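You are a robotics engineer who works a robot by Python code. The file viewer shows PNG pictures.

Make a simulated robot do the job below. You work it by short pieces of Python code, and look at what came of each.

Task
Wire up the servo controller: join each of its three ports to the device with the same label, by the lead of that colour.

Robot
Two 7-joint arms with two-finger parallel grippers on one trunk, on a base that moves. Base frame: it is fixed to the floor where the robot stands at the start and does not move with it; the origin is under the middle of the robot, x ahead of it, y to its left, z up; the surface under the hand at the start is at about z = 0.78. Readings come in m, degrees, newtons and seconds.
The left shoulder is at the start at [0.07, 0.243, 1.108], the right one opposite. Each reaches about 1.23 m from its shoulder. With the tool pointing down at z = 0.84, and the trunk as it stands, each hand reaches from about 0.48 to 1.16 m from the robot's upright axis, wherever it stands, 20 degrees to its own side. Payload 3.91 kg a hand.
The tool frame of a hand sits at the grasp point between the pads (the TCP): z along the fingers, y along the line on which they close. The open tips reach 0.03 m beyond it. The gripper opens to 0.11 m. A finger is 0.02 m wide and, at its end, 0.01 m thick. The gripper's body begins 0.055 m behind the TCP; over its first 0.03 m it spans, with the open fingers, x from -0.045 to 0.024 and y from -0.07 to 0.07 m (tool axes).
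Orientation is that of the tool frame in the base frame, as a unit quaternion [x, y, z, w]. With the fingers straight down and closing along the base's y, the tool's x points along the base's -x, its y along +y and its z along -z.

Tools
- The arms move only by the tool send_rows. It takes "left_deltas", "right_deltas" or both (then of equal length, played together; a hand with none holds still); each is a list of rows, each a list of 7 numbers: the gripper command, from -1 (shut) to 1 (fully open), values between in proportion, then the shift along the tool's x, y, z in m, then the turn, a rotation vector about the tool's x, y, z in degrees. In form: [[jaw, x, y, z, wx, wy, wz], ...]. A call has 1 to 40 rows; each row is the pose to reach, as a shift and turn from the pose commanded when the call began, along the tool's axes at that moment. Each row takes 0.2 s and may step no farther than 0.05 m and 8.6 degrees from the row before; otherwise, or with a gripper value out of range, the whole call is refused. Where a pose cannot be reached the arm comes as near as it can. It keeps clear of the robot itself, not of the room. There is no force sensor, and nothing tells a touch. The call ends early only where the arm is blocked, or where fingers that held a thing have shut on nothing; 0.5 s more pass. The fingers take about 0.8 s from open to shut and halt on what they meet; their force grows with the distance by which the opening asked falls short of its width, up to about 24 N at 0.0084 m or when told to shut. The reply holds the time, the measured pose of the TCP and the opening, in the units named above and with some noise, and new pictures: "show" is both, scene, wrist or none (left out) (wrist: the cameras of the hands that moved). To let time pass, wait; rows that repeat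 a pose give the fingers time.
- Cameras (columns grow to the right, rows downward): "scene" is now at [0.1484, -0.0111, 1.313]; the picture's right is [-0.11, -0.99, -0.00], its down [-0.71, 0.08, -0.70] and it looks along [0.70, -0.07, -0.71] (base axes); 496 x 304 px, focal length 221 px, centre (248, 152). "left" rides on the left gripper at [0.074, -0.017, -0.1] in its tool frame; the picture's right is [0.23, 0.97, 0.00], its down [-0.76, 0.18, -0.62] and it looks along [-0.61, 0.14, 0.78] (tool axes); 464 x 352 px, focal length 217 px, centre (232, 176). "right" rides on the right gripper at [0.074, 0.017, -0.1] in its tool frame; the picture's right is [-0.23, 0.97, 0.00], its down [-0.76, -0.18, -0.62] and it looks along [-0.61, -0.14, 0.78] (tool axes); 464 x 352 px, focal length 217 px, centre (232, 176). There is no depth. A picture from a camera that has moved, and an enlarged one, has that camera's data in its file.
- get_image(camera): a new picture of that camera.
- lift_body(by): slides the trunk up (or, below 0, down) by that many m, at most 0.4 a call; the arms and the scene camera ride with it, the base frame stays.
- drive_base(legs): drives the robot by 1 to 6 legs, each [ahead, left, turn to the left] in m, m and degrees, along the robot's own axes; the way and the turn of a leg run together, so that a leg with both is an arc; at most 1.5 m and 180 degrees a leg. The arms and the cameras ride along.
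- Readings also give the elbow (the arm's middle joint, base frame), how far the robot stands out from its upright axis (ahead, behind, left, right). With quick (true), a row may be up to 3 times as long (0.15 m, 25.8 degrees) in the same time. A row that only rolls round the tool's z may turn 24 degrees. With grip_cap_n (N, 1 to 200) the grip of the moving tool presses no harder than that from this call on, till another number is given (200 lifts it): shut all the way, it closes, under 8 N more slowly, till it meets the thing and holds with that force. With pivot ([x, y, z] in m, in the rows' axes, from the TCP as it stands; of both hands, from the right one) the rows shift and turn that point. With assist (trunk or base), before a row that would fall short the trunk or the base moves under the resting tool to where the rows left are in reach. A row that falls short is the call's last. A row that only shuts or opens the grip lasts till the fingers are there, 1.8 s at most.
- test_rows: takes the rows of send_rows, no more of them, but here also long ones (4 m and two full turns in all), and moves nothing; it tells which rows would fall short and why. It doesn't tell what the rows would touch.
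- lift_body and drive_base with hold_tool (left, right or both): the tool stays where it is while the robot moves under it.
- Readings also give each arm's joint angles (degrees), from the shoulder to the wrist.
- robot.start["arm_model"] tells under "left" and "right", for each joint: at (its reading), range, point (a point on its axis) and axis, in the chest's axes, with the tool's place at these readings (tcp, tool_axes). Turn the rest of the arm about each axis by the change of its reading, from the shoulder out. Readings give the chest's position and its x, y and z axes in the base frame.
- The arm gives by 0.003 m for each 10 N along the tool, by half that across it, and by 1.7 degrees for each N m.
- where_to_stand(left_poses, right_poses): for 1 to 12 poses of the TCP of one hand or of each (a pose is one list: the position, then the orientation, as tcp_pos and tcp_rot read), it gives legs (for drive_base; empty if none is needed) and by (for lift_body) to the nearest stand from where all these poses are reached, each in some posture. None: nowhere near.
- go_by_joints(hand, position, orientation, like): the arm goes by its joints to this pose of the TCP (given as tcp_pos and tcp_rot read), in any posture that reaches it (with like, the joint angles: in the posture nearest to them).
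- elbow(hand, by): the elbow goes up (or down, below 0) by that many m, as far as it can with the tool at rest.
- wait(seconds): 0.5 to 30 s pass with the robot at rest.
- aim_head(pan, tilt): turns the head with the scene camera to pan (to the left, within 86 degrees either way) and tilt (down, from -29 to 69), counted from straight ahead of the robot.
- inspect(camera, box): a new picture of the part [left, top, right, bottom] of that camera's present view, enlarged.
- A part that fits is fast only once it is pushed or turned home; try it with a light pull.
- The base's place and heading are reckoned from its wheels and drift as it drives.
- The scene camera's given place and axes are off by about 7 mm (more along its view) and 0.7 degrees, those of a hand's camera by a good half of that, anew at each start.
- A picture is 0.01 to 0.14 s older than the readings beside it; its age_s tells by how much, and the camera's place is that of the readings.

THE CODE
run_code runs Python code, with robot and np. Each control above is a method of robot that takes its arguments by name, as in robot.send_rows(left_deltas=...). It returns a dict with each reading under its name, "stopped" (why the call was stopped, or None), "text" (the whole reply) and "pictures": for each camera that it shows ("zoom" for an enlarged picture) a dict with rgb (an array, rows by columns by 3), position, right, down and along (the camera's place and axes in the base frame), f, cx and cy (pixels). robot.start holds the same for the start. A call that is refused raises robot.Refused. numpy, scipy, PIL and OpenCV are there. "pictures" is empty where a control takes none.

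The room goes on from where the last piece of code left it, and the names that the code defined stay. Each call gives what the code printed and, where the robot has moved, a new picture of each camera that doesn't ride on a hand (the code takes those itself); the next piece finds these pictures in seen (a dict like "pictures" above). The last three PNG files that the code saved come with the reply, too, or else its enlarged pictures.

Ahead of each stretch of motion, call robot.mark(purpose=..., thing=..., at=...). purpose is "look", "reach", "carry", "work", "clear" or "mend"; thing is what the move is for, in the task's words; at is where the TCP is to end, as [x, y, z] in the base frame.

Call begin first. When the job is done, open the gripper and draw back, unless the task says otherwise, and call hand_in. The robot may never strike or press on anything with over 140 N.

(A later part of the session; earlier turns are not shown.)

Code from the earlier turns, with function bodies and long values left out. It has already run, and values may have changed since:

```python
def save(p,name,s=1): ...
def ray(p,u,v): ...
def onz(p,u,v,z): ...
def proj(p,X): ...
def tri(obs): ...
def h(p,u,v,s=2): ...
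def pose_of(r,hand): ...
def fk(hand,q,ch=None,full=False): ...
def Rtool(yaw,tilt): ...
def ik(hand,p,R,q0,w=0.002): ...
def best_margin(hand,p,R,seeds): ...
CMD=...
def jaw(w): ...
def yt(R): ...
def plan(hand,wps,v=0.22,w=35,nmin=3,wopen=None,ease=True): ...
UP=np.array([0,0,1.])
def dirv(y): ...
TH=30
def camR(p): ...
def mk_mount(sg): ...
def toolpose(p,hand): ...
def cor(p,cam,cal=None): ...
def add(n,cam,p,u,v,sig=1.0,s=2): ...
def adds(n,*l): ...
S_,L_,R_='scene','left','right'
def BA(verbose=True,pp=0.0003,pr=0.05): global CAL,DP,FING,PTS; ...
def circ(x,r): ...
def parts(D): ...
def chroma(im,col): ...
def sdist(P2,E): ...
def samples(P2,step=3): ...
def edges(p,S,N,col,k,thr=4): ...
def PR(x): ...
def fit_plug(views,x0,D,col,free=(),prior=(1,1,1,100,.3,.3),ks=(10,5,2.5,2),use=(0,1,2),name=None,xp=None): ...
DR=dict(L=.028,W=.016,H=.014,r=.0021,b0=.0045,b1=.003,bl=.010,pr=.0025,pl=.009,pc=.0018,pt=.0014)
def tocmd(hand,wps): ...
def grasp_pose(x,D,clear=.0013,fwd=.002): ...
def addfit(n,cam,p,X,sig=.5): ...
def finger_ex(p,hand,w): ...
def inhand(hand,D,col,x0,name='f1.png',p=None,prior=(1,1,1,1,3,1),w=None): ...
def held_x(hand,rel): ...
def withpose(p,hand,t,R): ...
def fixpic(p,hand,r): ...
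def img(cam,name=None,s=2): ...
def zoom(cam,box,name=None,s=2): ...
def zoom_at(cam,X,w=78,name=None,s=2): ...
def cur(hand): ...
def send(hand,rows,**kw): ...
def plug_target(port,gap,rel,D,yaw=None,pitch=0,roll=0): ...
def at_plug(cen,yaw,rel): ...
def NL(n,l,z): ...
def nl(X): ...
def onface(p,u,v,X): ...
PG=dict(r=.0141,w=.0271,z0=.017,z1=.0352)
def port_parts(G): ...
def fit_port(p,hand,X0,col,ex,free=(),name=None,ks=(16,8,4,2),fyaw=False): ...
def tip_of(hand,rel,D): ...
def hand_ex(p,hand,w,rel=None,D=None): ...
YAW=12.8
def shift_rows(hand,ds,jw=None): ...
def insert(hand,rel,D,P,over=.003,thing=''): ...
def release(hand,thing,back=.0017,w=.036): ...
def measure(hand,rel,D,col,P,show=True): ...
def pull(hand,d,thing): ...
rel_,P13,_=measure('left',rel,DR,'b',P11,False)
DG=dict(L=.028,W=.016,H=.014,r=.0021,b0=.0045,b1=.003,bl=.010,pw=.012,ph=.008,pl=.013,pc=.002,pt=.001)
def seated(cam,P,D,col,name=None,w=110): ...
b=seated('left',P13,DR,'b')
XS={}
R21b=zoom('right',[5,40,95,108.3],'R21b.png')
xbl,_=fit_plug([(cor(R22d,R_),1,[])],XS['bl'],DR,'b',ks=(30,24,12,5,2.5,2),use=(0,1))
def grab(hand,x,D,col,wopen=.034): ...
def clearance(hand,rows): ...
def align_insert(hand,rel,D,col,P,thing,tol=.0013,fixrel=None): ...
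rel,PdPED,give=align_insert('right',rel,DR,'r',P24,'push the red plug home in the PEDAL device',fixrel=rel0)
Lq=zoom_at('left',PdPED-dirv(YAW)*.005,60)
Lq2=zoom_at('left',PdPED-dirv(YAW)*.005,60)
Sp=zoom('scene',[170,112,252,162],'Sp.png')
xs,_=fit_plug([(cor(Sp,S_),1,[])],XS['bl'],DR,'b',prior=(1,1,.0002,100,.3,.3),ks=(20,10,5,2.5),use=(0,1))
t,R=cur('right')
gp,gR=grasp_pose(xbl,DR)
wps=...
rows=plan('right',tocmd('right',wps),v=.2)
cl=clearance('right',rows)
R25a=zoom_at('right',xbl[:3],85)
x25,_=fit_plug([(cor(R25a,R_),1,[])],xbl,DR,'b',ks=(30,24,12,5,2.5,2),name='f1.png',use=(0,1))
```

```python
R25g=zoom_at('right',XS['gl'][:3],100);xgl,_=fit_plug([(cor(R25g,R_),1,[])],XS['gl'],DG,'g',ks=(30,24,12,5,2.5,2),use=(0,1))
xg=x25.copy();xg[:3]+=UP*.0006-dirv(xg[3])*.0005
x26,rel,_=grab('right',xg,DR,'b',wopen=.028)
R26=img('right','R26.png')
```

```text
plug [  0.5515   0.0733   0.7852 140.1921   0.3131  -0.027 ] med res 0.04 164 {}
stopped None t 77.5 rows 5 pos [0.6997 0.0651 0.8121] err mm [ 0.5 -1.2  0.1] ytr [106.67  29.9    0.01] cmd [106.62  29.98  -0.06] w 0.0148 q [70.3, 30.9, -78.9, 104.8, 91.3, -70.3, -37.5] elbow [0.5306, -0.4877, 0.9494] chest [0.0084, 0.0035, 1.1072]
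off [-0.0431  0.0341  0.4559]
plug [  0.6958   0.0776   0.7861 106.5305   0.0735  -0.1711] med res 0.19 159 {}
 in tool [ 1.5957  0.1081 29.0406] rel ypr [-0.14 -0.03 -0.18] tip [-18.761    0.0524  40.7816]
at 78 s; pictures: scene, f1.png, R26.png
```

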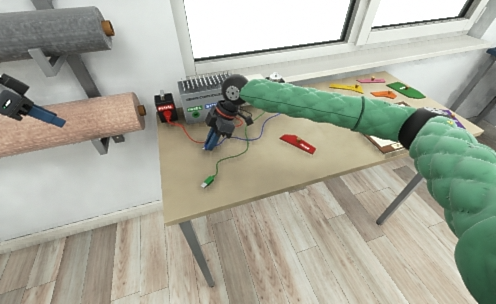

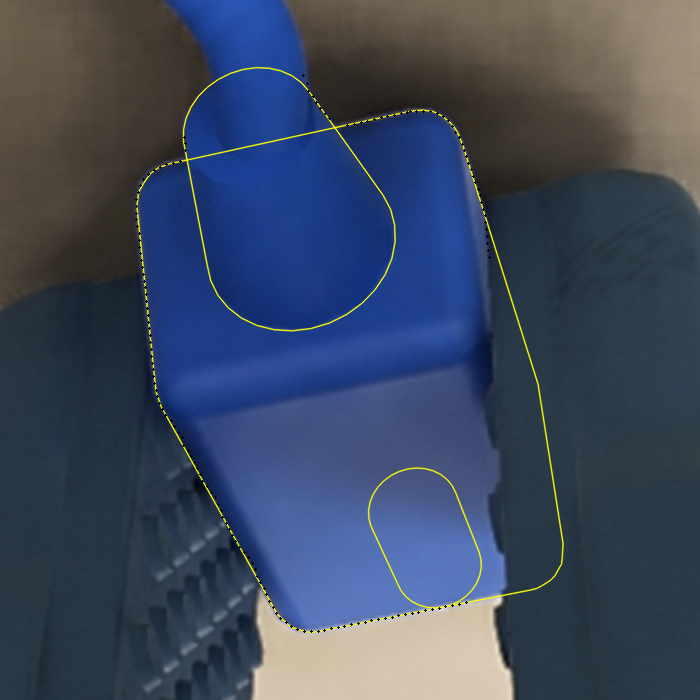

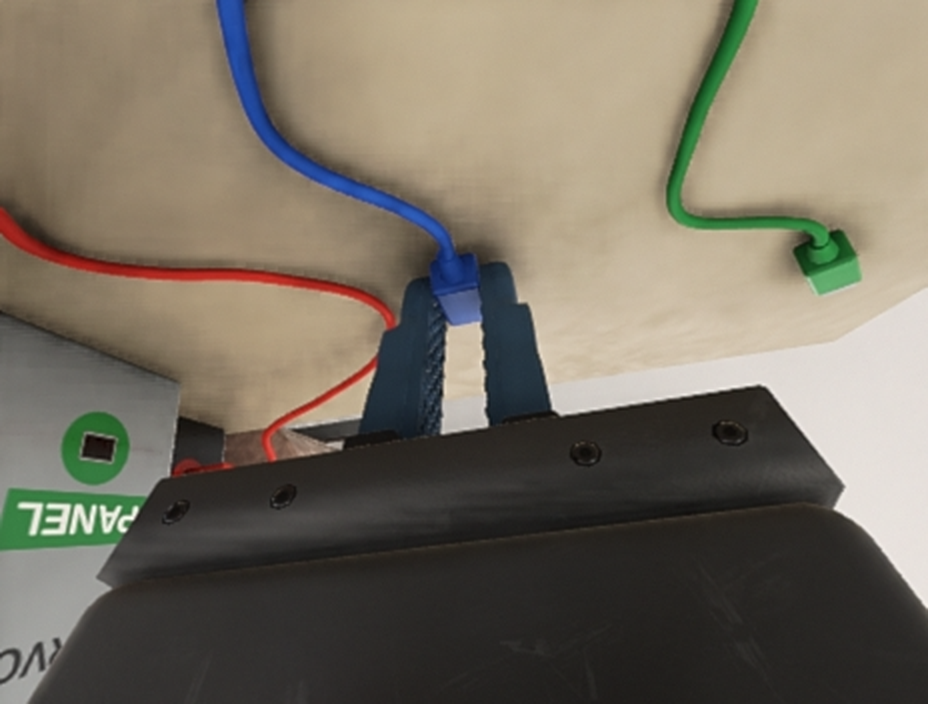

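```python
P=NL(.845,-.1292,.8195)
wps=[at_plug(x26[:3]+NL(.002,-.006,.032),101,rel),at_plug(NL(.735,-.112,.842),50,rel),at_plug(NL(.77,-.128,.83),17,rel),plug_target(P,.025,rel,DR),plug_target(P,.007,rel,DR)]
rows=plan('right',tocmd('right',wps),v=.12);print(clearance('right',rows),robot.test_rows(right_deltas=rows)['text'])
robot.mark(purpose='carry',thing="blue lead's other plug to the controller's SYNC port",at=[float(v) for v in plug_target(P,0,rel,DR)[0]])
send('right',rows);rel0=rel
R27=img('right','R27.png')
rel,P27,_=measure('right',rel,DR,'b',P)
```

```text
[91. 94. 93. 93. 92. 92. 92. 93. 93. 86. 79. 71. 63. 52. 32. 14.  6.] every row is in reach
stopped None t 81.3 rows 17 pos [0.8106 0.0522 0.8455] err mm [ 1.  -0.4  0.1] ytr [13.09 29.87  0.07] cmd [12.89 30.05  0.27] w 0.0148 q [72.9, 25.8, -78.9, 103.8, 49.1, -82.5, 62.7] elbow [0.5521, -0.442, 0.9672] chest [0.0097, 0.003, 1.1075]
plug [ 0.8234  0.0552  0.8194 13.3012  0.1839  0.0051] med res 0.23 157 {}
 in tool [ 1.6447  0.0441 29.185 ] rel ypr [ 0.21  0.06 -0.07] tip [-18.6954   0.1295  40.9546]
port nl [ 844.87 -129.14  819.18] [12.8  0.   0. ] [] res 0.05 [29, 113]
TIP-PORT mm (n,l,z) [-6.24  0.8   0.12]
at 81 s; pictures: scene, R27.png, f2.png, f1.png
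```

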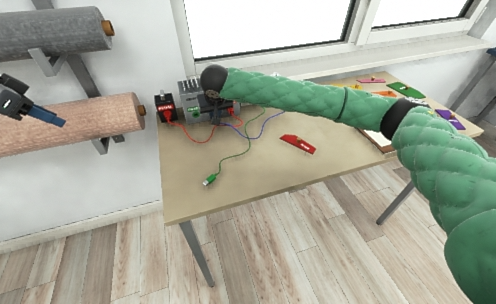

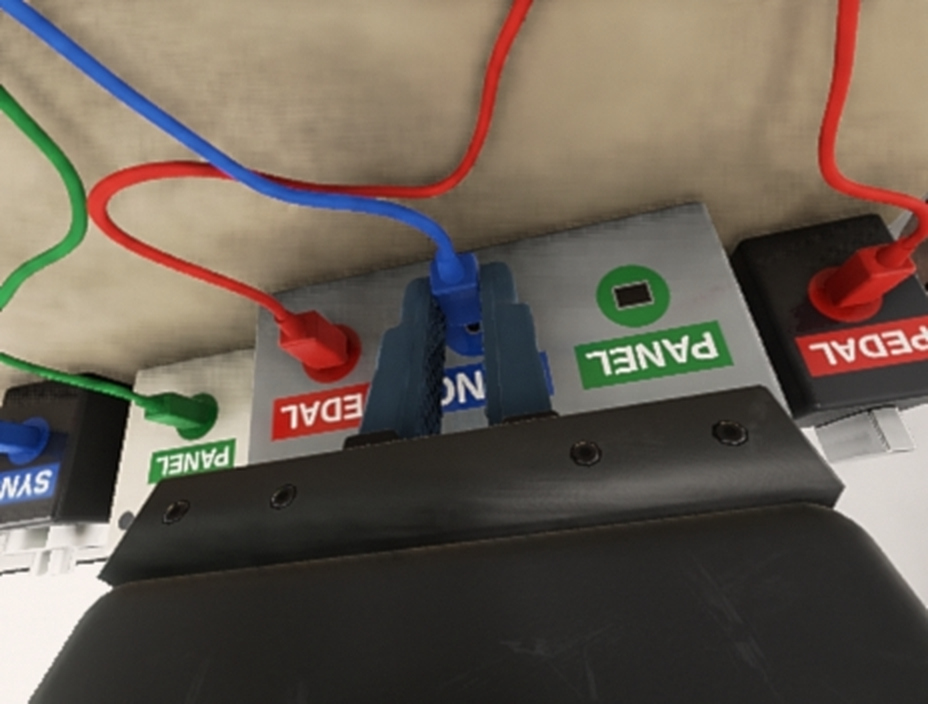

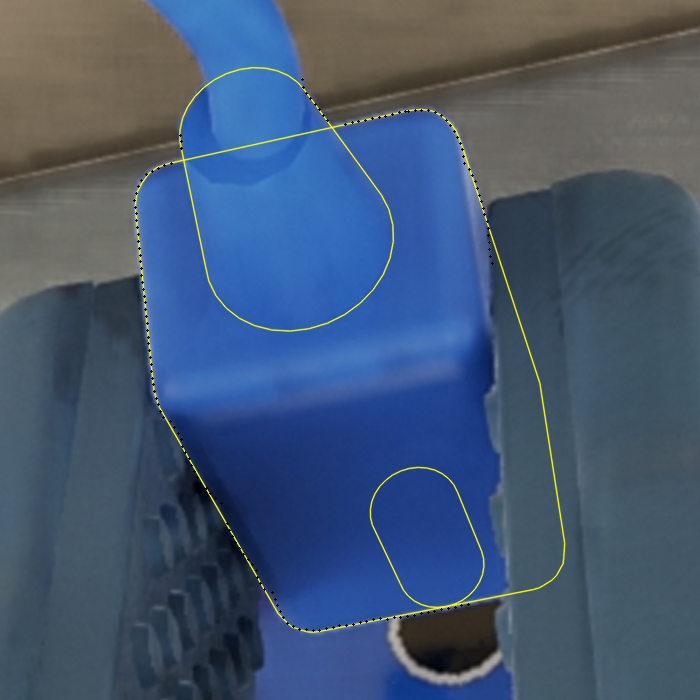

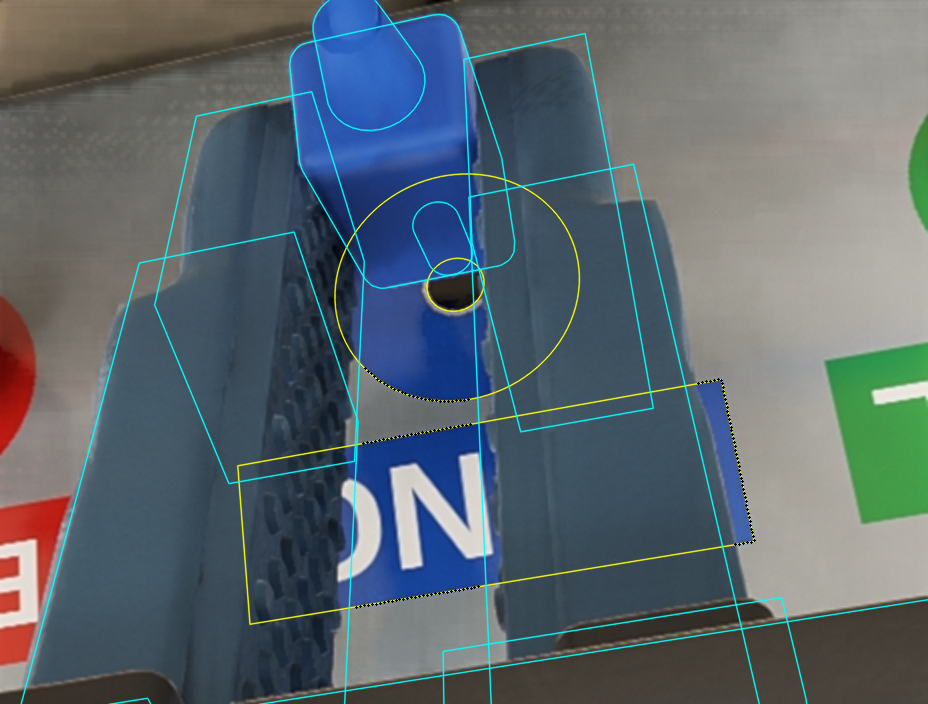

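```python
a=seated('right',PdPED,DR,'r',w=90);save(a,'seat.png',2)
p=zoom_at('right',PTS['cPAN']+[0,0,.01],110);PcPAN=fit_port(p,R_,PTS['cPAN'],'g',hand_ex(p,R_,.015),fyaw=True)
e0=nl(cur('right')[0]-CMD['right']['p'])[0]
insert('right',rel,DR,P27,thing="push the blue plug home in the controller's SYNC port")
rel_,PcSYN,_=measure('right',rel,DR,'b',P27,False);give=e0-nl(cur('right')[0]-CMD['right']['p'])[0];print('give',give)
```

```text
port nl [884.89  35.72 819.21] [12.81 -0.   -0.01] [] res 0.17 [191, 352]
plug [ 0.8396  0.2263  0.8197 13.7265 -0.0824  0.4793] med res 0.2 137 {}
shoulder-port mm [-2.02 -0.87  0.46]
port nl [845.26 -64.06 819.05] [12.15  0.   -0.19] [] res 0.21 [227, 413]
stopped None t 83.1 rows 8 pos [0.826  0.0554 0.8451] err mm [-2.1 -0.5 -0.2] ytr [12.57 29.43  0.38] cmd [12.89 30.05  0.27] w 0.0148 q [73.0, 24.9, -78.5, 101.3, 49.5, -82.0, 61.7] elbow [0.5566, -0.4392, 0.965] chest [0.0074, 0.0045, 1.1067]
plug [ 0.8384  0.0584  0.819  12.8438  0.1978  0.2942] med res 0.15 154 {}
 in tool [ 1.6511  0.0724 28.999 ] rel ypr [ 0.27 -0.37 -0.09] tip [-18.776    0.1836  40.6168]
port nl [ 844.91 -128.95  818.9 ] [12.8   0.    0.01] [] res 0.04 [26, 122]
TIP-PORT mm (n,l,z) [9.15 0.19 0.05]
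give 0.0030126614787436873
at 83 s; pictures: scene, seat.png, f1.png
```

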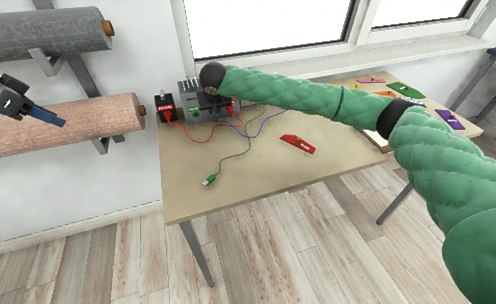

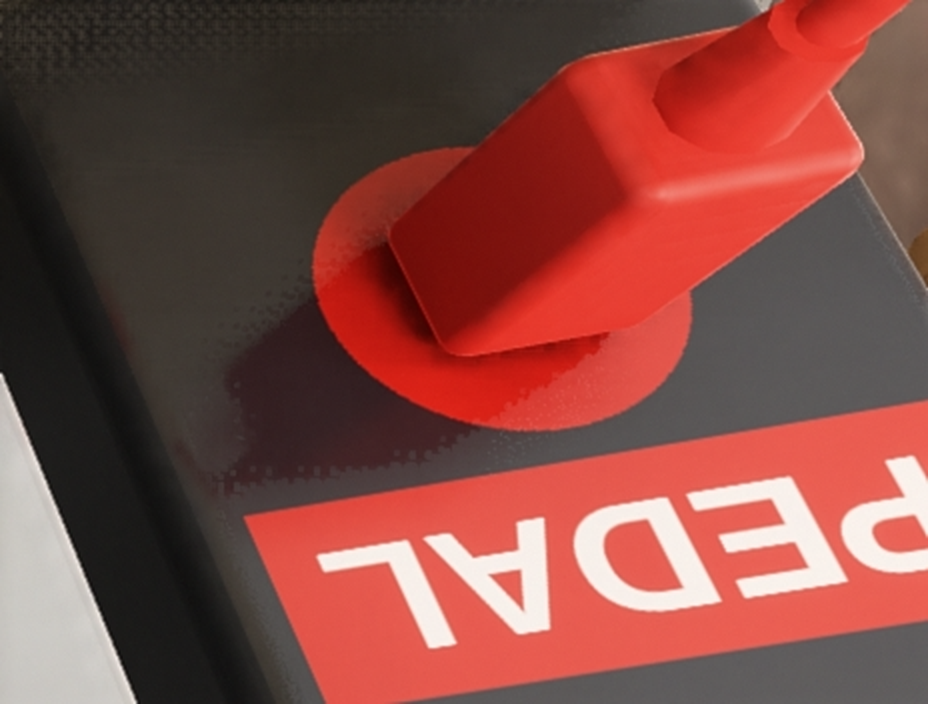

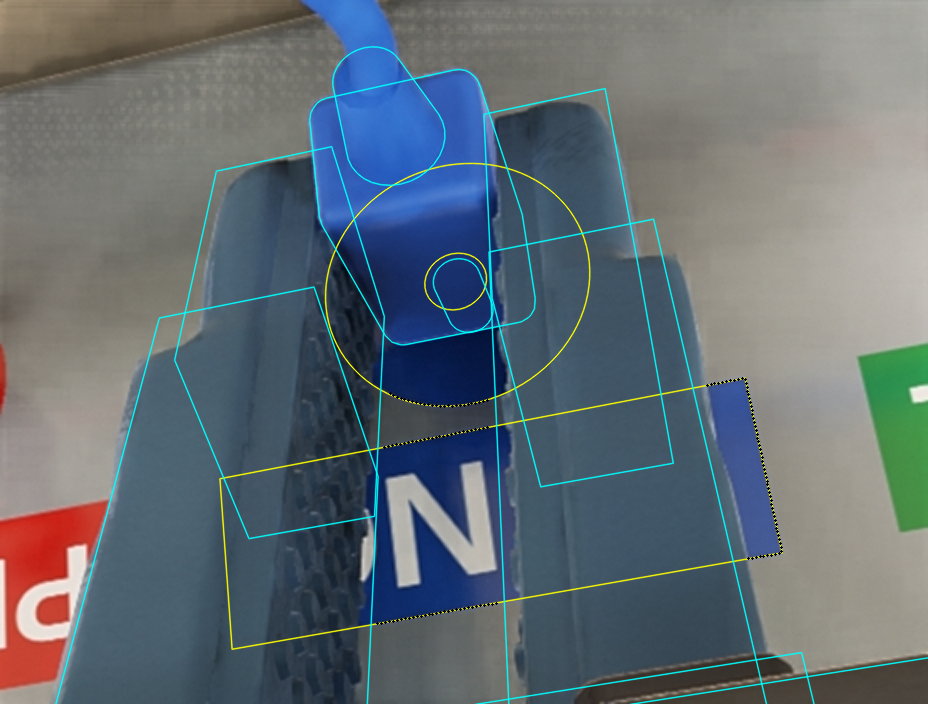

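```python
pull('right',.005,'light pull on the blue plug')
rel_,PcSYN,_=measure('right',rel,DR,'b',PcSYN,False)
Ss=zoom('scene',[170,152,252,202],'Ss.png')
x,_=fit_plug([(cor(Ss,S_),1,[])],xgl,DG,'g',prior=(1,1,.0003,100,.3,.3),ks=(30,20,10,5,2.5),use=(0,1))
p=zoom_at('left',x[:3],78)
xgl,_=fit_plug([(cor(Ss,S_),1,[]),(cor(p,L_),1,[])],x,DG,'g',prior=(1,1,.0003,100,1,1),ks=(20,10,5,4),use=(0,1),name='f2.png')
```

```text
stopped None t 83.8 rows 3 pos [0.8257 0.0554 0.8447] err mm [ 2.5  0.6 -0.6] ytr [12.68 30.37  0.25] cmd [12.89 30.05  0.27] w 0.0148 q [72.8, 25.1, -78.6, 101.9, 48.6, -81.8, 62.2] elbow [0.5562, -0.4388, 0.9649] chest [0.0102, 0.0039, 1.1068]
moved mm [-0.29  0.07 -0.4 ]
plug [ 0.8385  0.0585  0.8189 12.9378 -0.6494  0.1166] med res 0.15 155 {}
 in tool [ 1.6866  0.0849 28.9334] rel ypr [ 0.26 -0.28 -0.13] tip [-18.7224   0.1909  40.5829]
port nl [ 845.   -128.87  818.96] [12.81  0.   -0.02] [] res 0.05 [26, 120]
TIP-PORT mm (n,l,z) [9.12 0.19 0.19]
plug [  0.5595   0.0686   0.7852 135.1083   0.3077  -0.028 ] med res 0.18 76 {}
plug [  0.5562   0.07     0.787  134.8281  -0.4129  -0.5255] med res 0.47 209 {}
at 84 s; pictures: scene, f1.png, Ss.png, f2.png
```

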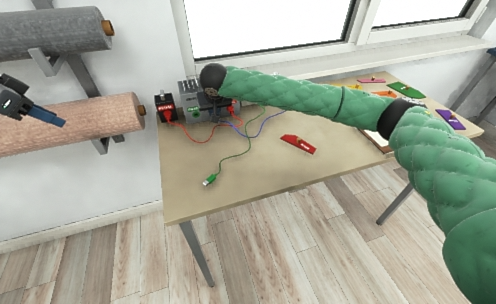

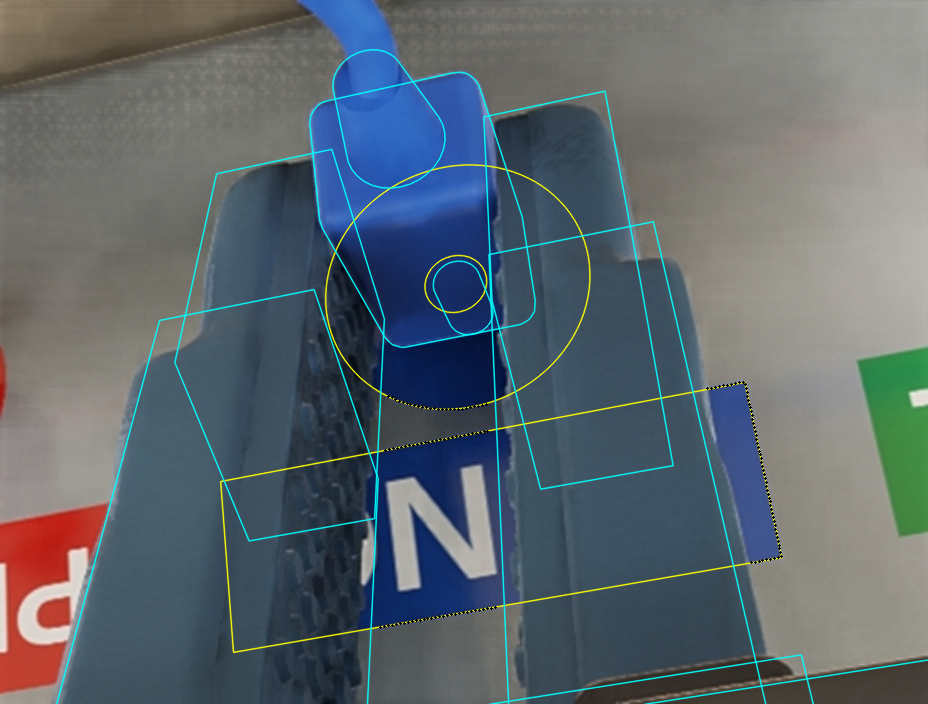

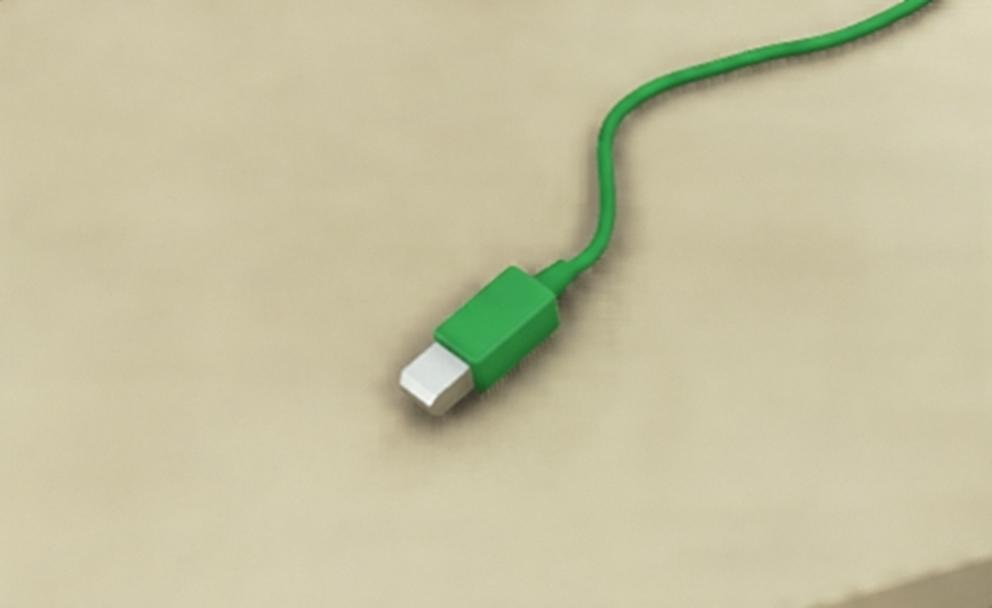

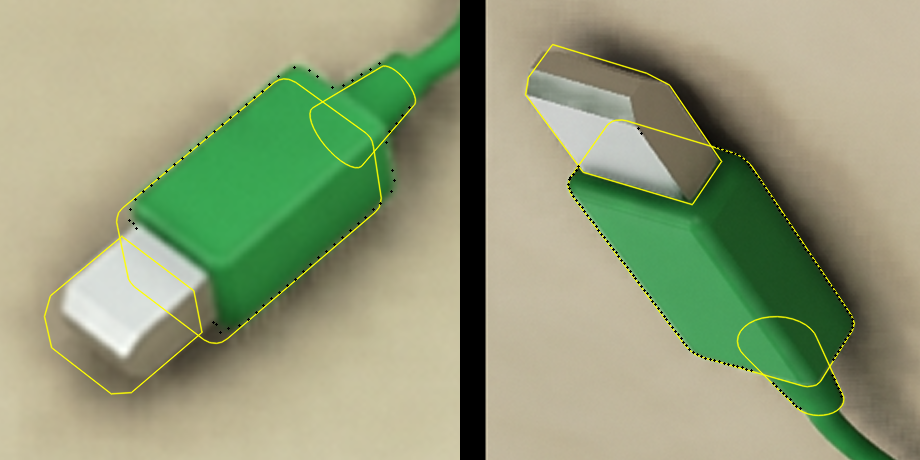

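```python
xgl=np.r_[.5575,.0693,.786,135,0,0]
t,R=cur('right');gp,gR=grasp_pose(xgl,DG)
wps=[(t-.055*R[:,2],R),(NL(.69,-.115,.915),Rtool(65,TH)),(gp-.08*gR[:,2],Rtool(128,TH)),(gp-.026*gR[:,2],gR)]
rows=plan('right',tocmd('right',wps),v=.2,w=38);cl=clearance('right',rows);tx=robot.test_rows(right_deltas=rows)['text'];print(cl,tx)
assert tx.startswith('every')
release('right',"blue plug in the controller's SYNC port",w=.034)
robot.mark(purpose='reach',thing='green lead, left plug',at=[float(v) for v in gp])
send('right',plan('right',tocmd('right',wps),v=.2,w=38))
R28=img('right','R28.png');R28a=zoom_at('right',xgl[:3],85)
x28,_=fit_plug([(cor(R28a,R_),1,[])],xgl,DG,'g',ks=(30,24,12,5,2.5,2),name='f1.png',use=(0,1))
```

```text
[  0.   8.  23.  36.  49.  62.  75.  88. 102. 116. 124. 130. 136. 142. 149. 156. 160. 165. 169. 174. 178. 182. 185. 187.] every row is in reach
stopped None t 84.9 rows 2 pos [0.8249 0.0562 0.846 ] err mm [0.1 1.  0.7] ytr [12.65 30.1   0.17] cmd [12.89 30.05  0.27] w 0.0339 q [72.9, 25.0, -78.5, 101.8, 48.7, -81.9, 62.1] elbow [0.5567, -0.4384, 0.9643] chest [0.0087, 0.0039, 1.107]
stopped None t 90.2 rows 24 pos [0.5754 0.0495 0.8327] err mm [-0.4 -0.4 -0.4] ytr [135.26  30.01   0.19] cmd [135.24  30.12  -0.  ] w 0.0339 q [69.2, 32.6, -78.3, 115.7, 98.7, -80.1, -55.6] elbow [0.5177, -0.5037, 0.945] chest [0.009, 0.0034, 1.1081]
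plug [  0.5578   0.068    0.787  135.4935   0.0654   0.0268] med res 0.12 217 {}
at 90 s; pictures: scene, R28.png, f1.png
```

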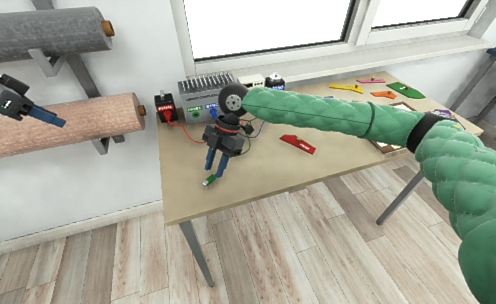

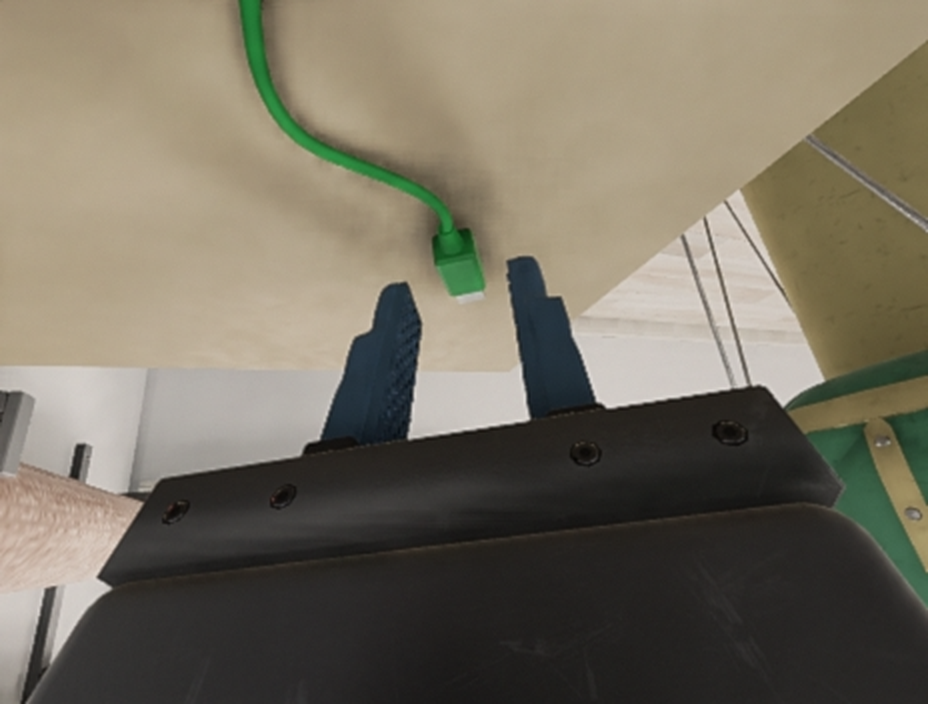

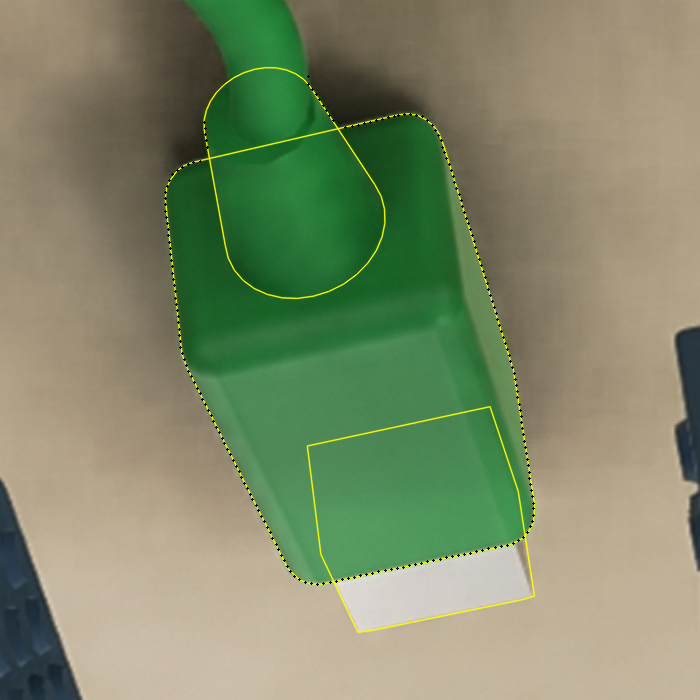

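```python
xg=x28.copy();xg[:3]+=UP*.0003-dirv(xg[3])*.001
x29,rel,_=grab('right',xg,DG,'g',wopen=.030)
```

```text
stopped None t 91.8 rows 4 pos [0.5683 0.0579 0.8129] err mm [ 0.1 -0.7  0. ] ytr [135.34  29.97  -0.09] cmd [135.47  30.11  -0.2 ] w 0.0148 q [67.9, 31.9, -79.2, 115.8, 96.5, -78.8, -55.3] elbow [0.5169, -0.4969, 0.9348] chest [0.0089, 0.0035, 1.108]
off [ 0.534  -0.2917  0.3692]
plug [  0.5589   0.0671   0.7866 135.4193  -0.5758  -0.1115] med res 0.21 159 {}
 in tool [ 1.7438  0.1135 29.3695] rel ypr [ 0.08 -0.6  -0.02] tip [-21.7799   0.1514  42.6222]
at 92 s; pictures: scene, f1.png
```

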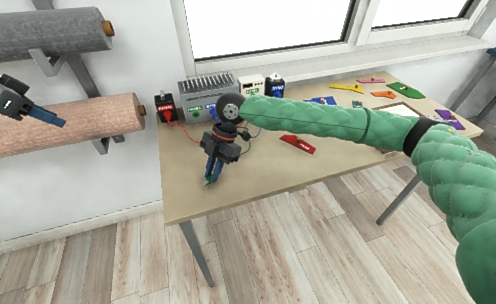

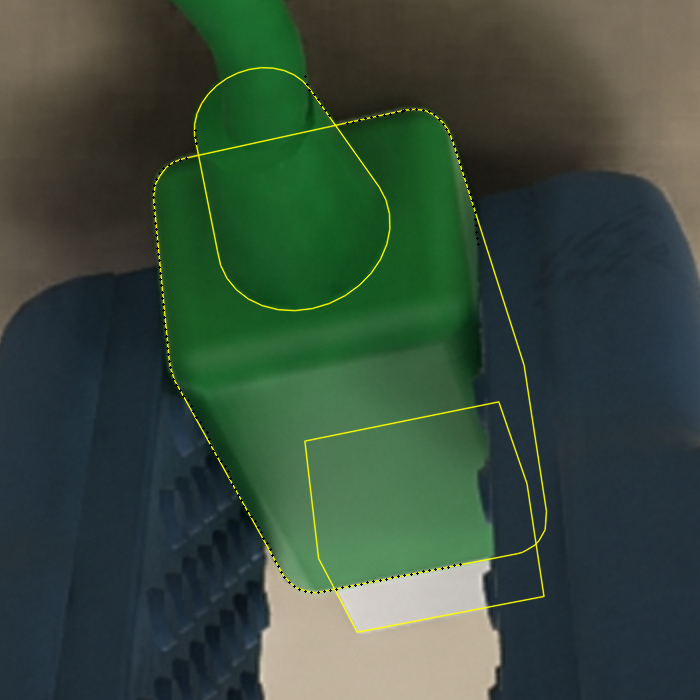

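```python
P=PcPAN+[0,0,.0003]
wps=[at_plug(x29[:3]+NL(.012,-.008,.032),128,rel),at_plug(NL(.66,-.075,.848),72,rel),at_plug(NL(.75,-.066,.832),20,rel),plug_target(P,.025,rel,DG),plug_target(P,.007,rel,DG)]
rows=plan('right',tocmd('right',wps),v=.13,w=38);tx=robot.test_rows(right_deltas=rows)['text'];print(tx);assert tx.startswith('every')
robot.mark(purpose='carry',thing="green lead's other plug to the controller's PANEL port",at=[float(v) for v in plug_target(P,0,rel,DG)[0]])
send('right',rows);rel0=rel
R30=img('right','R30.png')
rel,P30,_=measure('right',rel,DG,'g',P)
```

```text
every row is in reach
stopped None t 96.3 rows 20 pos [0.7935 0.1139 0.8469] err mm [ 0.9 -1.1  1.1] ytr [12.95 29.61  0.02] cmd [12.85 29.41  0.19] w 0.0148 q [71.1, 19.5, -77.3, 102.2, 46.4, -86.7, 64.8] elbow [0.5636, -0.388, 0.9446] chest [0.0091, 0.0042, 1.1059]
plug [ 0.8064  0.1169  0.8202 13.637  -0.5258  0.0468] med res 0.25 152 {}
 in tool [ 1.6983  0.0577 29.7069] rel ypr [ 0.69 -0.91  0.02] tip [-21.8948   0.3826  42.8317]
port nl [845.77 -64.99 820.24] [12.8   0.01  0.  ] [] res 0.16 [30, 111]
TIP-PORT mm (n,l,z) [-6.56  0.76  0.25]
at 96 s; pictures: scene, R30.png, f2.png, f1.png
```

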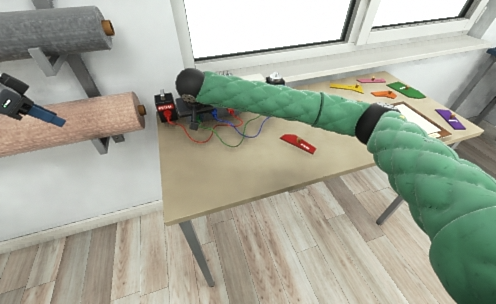

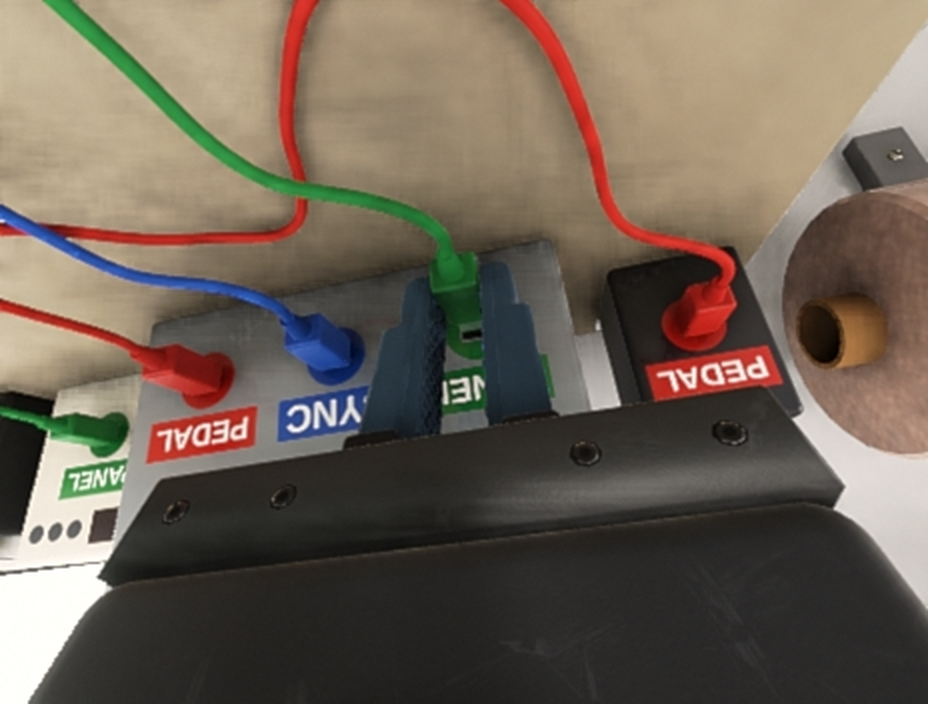

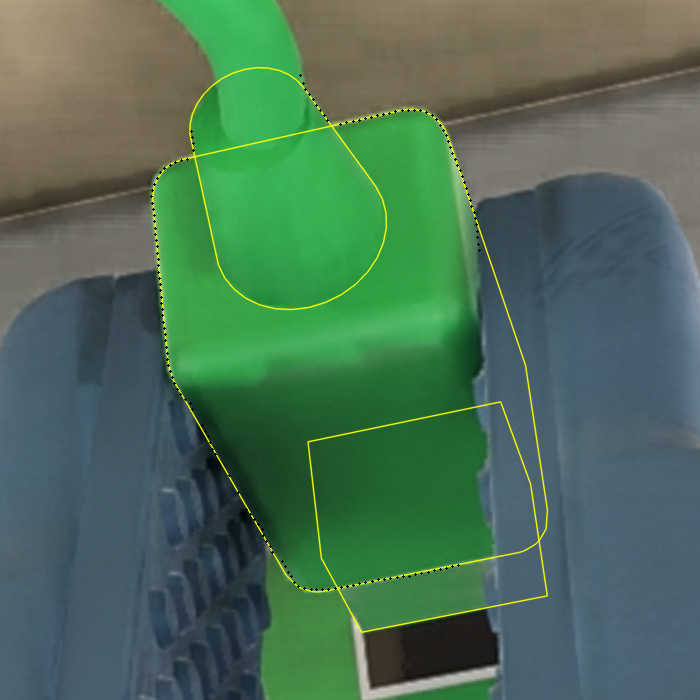

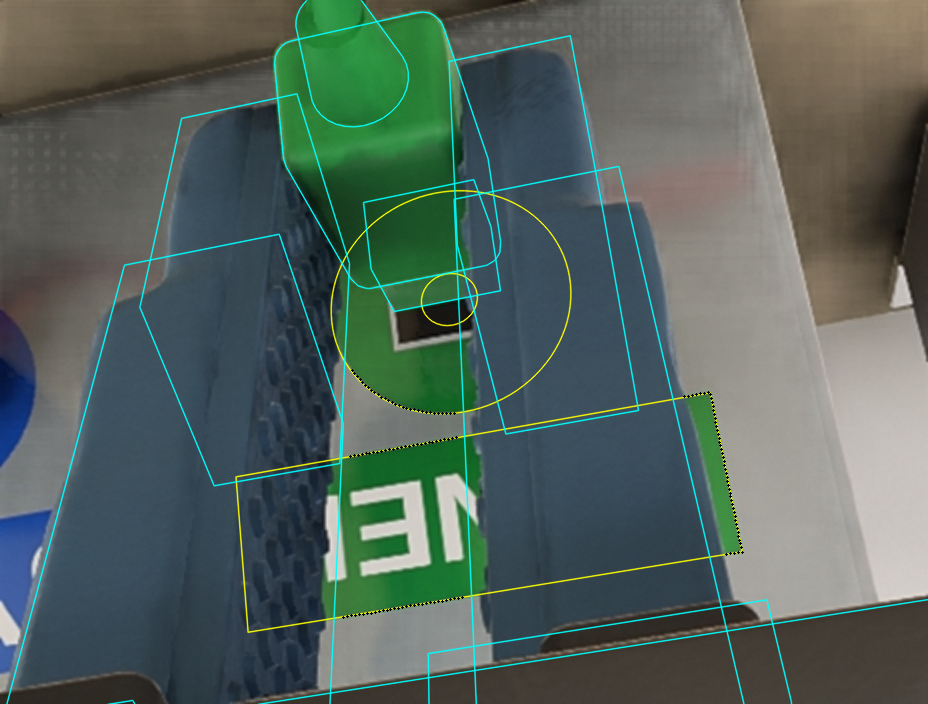

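```python
a30=seated('right',PdPED,DR,'r',w=90);b30=seated('right',PcSYN,DR,'b',w=90);c30=seated('right',PTS['cPED'],DR,'r',w=90);save(np.concatenate([a30['rgb'],b30['rgb'],c30['rgb']],1),'seat.png',1)
e0=nl(cur('right')[0]-CMD['right']['p'])[0]
insert('right',rel,DG,P30,over=.0035,thing="push the green plug home in the controller's PANEL port")
rel_,PcPAN,_=measure('right',rel,DG,'g',P30,False);give=e0-nl(cur('right')[0]-CMD['right']['p'])[0];print('give',give)
```

```text
port nl [885.96  35.25 820.14] [13.37 -0.02  0.08] [] res 0.04 [169, 262]
plug [ 0.84    0.2261  0.8208 13.6678 -0.1435  0.1954] med res 0.07 82 {}
shoulder-port mm [-2.74 -0.7   0.68]
port nl [ 845.77 -130.04  820.25] [12.81  0.35  0.  ] [] res 0.18 [163, 204]
plug [ 0.8389  0.0573  0.8203 12.038   0.2231  0.1274] med res 0.16 109 {}
shoulder-port mm [-1.05 -0.09  0.04]
port nl [ 845.51 -194.7   820.44] [13.05  0.13  0.02] [] res 0.17 [159, 352]
plug [ 0.8541 -0.0058  0.8204 12.1163  0.3859 -0.4285] med res 0.16 141 {}
shoulder-port mm [ 0.03 -0.37 -0.14]
stopped None t 98.3 rows 10 pos [0.8125 0.1187 0.8464] err mm [-2.8 -0.7  0.9] ytr [13.06 29.03  0.06] cmd [12.85 29.41  0.19] w 0.0148 q [71.4, 18.4, -76.8, 98.8, 47.2, -85.9, 62.8] elbow [0.5728, -0.3805, 0.9467] chest [0.0072, 0.0034, 1.1062]
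plug [ 0.825   0.1217  0.8197 13.4088 -0.331   0.0413] med res 0.14 148 {}
 in tool [ 1.6867  0.0549 29.5969] rel ypr [ 0.35 -1.3  -0.02] tip [-21.9959   0.2187  42.5624]
port nl [844.75 -64.32 819.73] [12.8  0.   0. ] [] res 0.06 [26, 118]
TIP-PORT mm (n,l,z) [13.74  0.49  0.13]
give 0.0034662578940797403
at 98 s; pictures: scene, seat.png, f1.png
```

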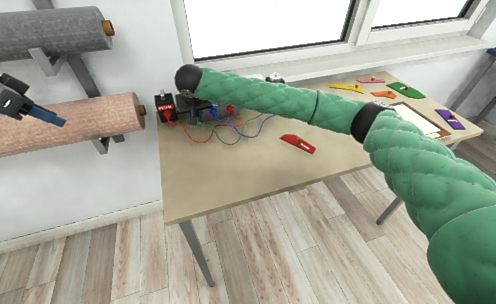

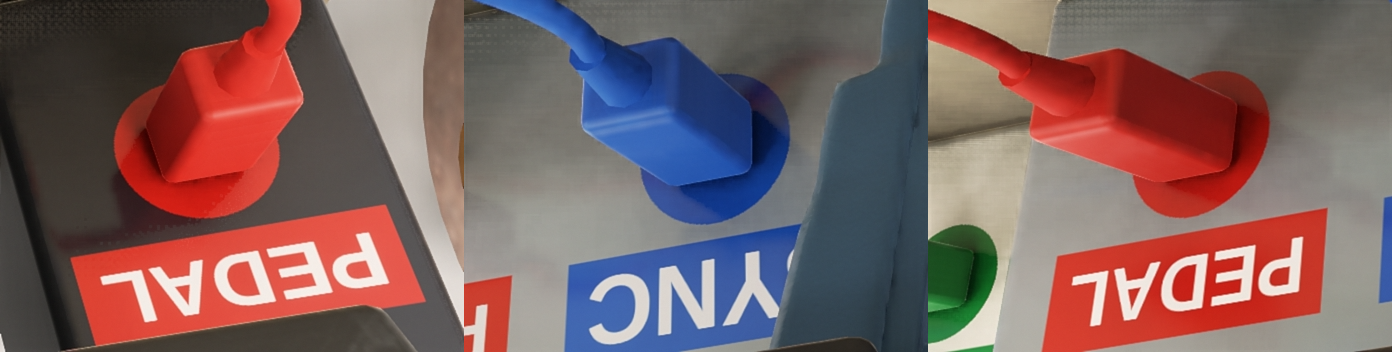

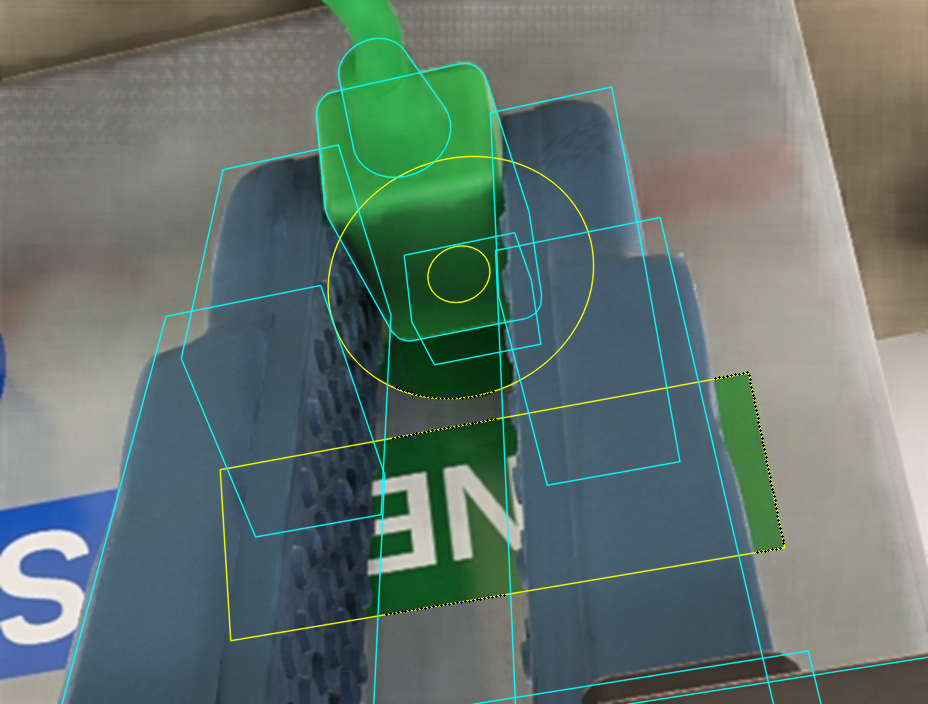

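```python
pull('right',.0053,'light pull on the green plug')
rel_,PcPAN,_=measure('right',rel,DG,'g',PcPAN,False)
def seat2(p,cam,P,D,col,w=.0148,name=None):
    x0=np.r_[P-dirv(YAW)*D['L']/2,YAW,0,0];pc=cor(p,cam)
    ex=[proj(pc,Q@PR(x0).T+x0[:3]) for Q in parts(D)];hx=hand_ex(p,cam,w)
    Pp=fit_port(p,cam,P,col,ex+hx,ks=(20,12,8,4,2));x0[:3]+=Pp-P
    disc=proj(pc,port_parts(PG)[0]@PR(x0).T+Pp)
    x,_=fit_plug([(pc,1,[disc]+hx)],x0,D,col,prior=(.01,.01,.0005,2,2,2),ks=(8,5,2.5,2),use=(0,1))
    x,_=fit_plug([(pc,1,hx)],x,D,None,prior=(.01,.01,.005,2,2,2),ks=(2.5,2),use=(0,),name=name)
    s=x[:3]+PR(x)[:,0]*D['L']/2;e=nl(s-Pp);d=nl(s-pc['position']);k=-(e[1:]@d[1:])/(d[1:]@d[1:])
    print('==> raw',(e*1000).round(2),'on-axis',((e+k*d)*1000).round(2))
a31=zoom_at('right',PdPED+[0,0,.01],90)
import io,contextlib
for n,p,cam,P_,D,col in [('dPED',a,R_,PdPED,DR,'r'),('dPED',a30,R_,PdPED,DR,'r'),('dPED',a31,R_,PdPED,DR,'r'),('cSYN',b30,R_,PcSYN,DR,'b'),('cPED',c30,R_,PTS['cPED'],DR,'r'),('dSYN',b,L_,P13,DR,'b'),('dPAN',R21b,R_,PTS['dPAN'],DG,'g')]:
    o=io.StringIO()
    with contextlib.redirect_stdout(o): seat2(p,cam,P_,D,col,name='f2.png' if p is a31 else None)
    print(n,o.getvalue().splitlines()[-1])
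```

```text
stopped None t 99.0 rows 3 pos [0.8121 0.1185 0.846 ] err mm [2.  0.3 0.5] ytr [12.85 29.76  0.03] cmd [12.85 29.41  0.19] w 0.0148 q [71.2, 18.7, -76.8, 99.5, 46.4, -85.6, 63.2] elbow [0.5699, -0.3815, 0.9463] chest [0.01, 0.0042, 1.1053]
moved mm [-0.43 -0.11 -0.4 ]
plug [ 0.8249  0.1215  0.8195 13.2011 -1.0517  0.029 ] med res 0.16 144 {}
 in tool [ 1.703   0.0706 29.5611] rel ypr [ 0.36 -1.3  -0.01] tip [-21.9786   0.2378  42.5284]
port nl [844.7  -64.47 819.74] [12.8  0.  -0. ] [] res 0.05 [24, 119]
TIP-PORT mm (n,l,z) [13.66  0.39  0.25]
dPED ==> raw [-2.6  -1.28  0.69] on-axis [-0.81 -0.   -0.  ]
dPED ==> raw [-2.94 -0.83  0.79] on-axis [-0.84 -0.02 -0.02]
dPED ==> raw [-2.04 -0.55  0.55] on-axis [-0.75  0.    0.  ]
cSYN ==> raw [-1.31  0.5   0.43] on-axis [-0.35  0.02 -0.02]
cPED ==> raw [ 0.2  -0.02  0.14] on-axis [ 0.25 -0.06  0.12]
dSYN ==> raw [-1.2   0.82  0.63] on-axis [ 0.24  0.02 -0.03]
dPAN ==> raw [ 0.85 -0.21 -0.68] on-axis [ 0.16 -0.2   0.  ]
at 99 s; pictures: scene, f1.png, f2.png
```

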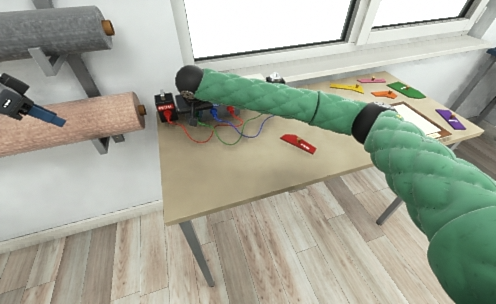

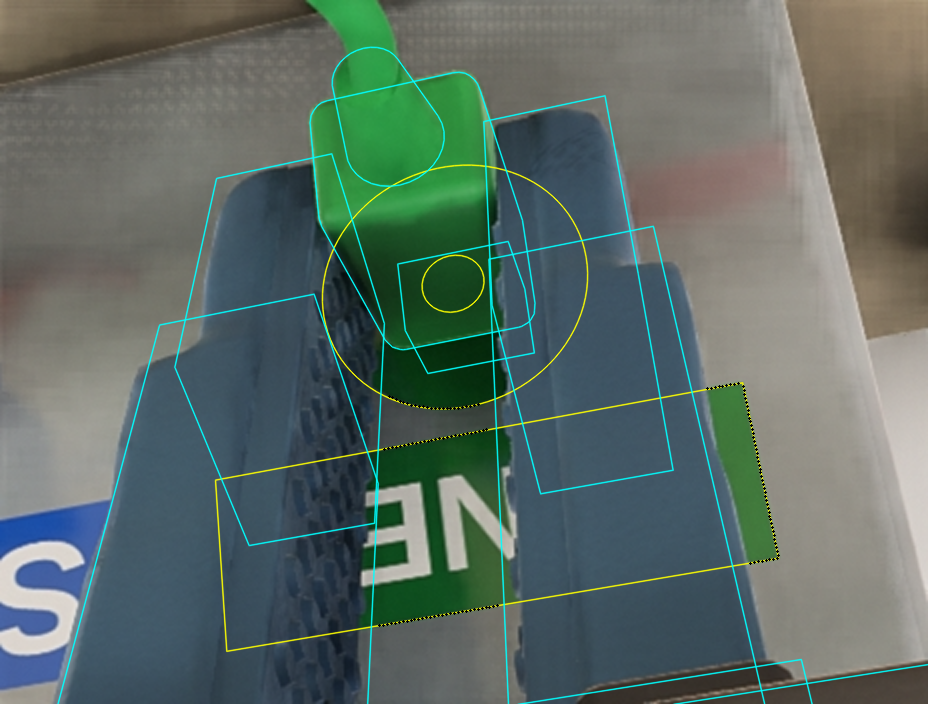

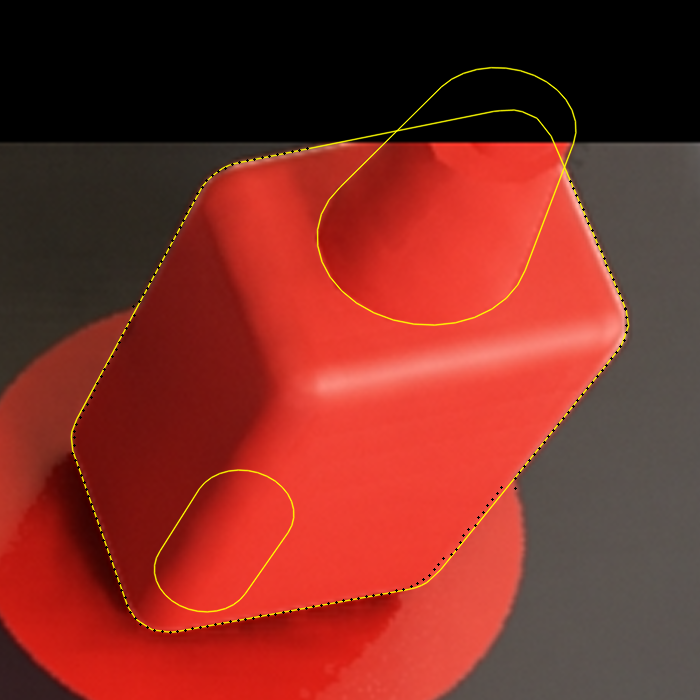

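```python
release('right',"green plug in the controller's PANEL port",w=.036)
t,R=cur('right');end=NL(.66,-.17,1.0)
wps=[(t-.06*R[:,2],R),(end,Rtool(12,TH))]
rows=plan('right',tocmd('right',wps),v=.18)
for i,r_ in enumerate(rows): r_[0]=jaw(.036+(.11-.036)*np.clip((i-2)/4,0,1))
robot.mark(purpose='clear',thing='right hand away from the wired controller',at=[float(v) for v in end])
send('right',rows)
R32=img('right','R32.png')
Sz=zoom('scene',[145,65,305,163],'Sz.png');Sy=img('scene','Sy.png')
```

```text
stopped None t 99.9 rows 2 pos [0.8121 0.1181 0.8451] err mm [ 0.3 -0.5 -0.4] ytr [13.01 29.06  0.31] cmd [12.85 29.41  0.19] w 0.036 q [71.2, 18.6, -76.7, 99.2, 46.9, -85.7, 62.9] elbow [0.5699, -0.3815, 0.9463] chest [0.0097, 0.0041, 1.1052]
stopped None t 102.1 rows 9 pos [ 0.6796 -0.0193  1.001 ] err mm [-1.3 -0.2  0.6] ytr [11.84 30.33  0.24] cmd [11.84 30.36 -0.11] w 0.1098 q [76.8, 33.9, -67.8, 124.8, 59.0, -98.9, 69.5] elbow [0.5314, -0.5179, 1.015] chest [0.0096, 0.0021, 1.1067]
at 102 s; pictures: scene, R32.png, Sz.png, Sy.png
```

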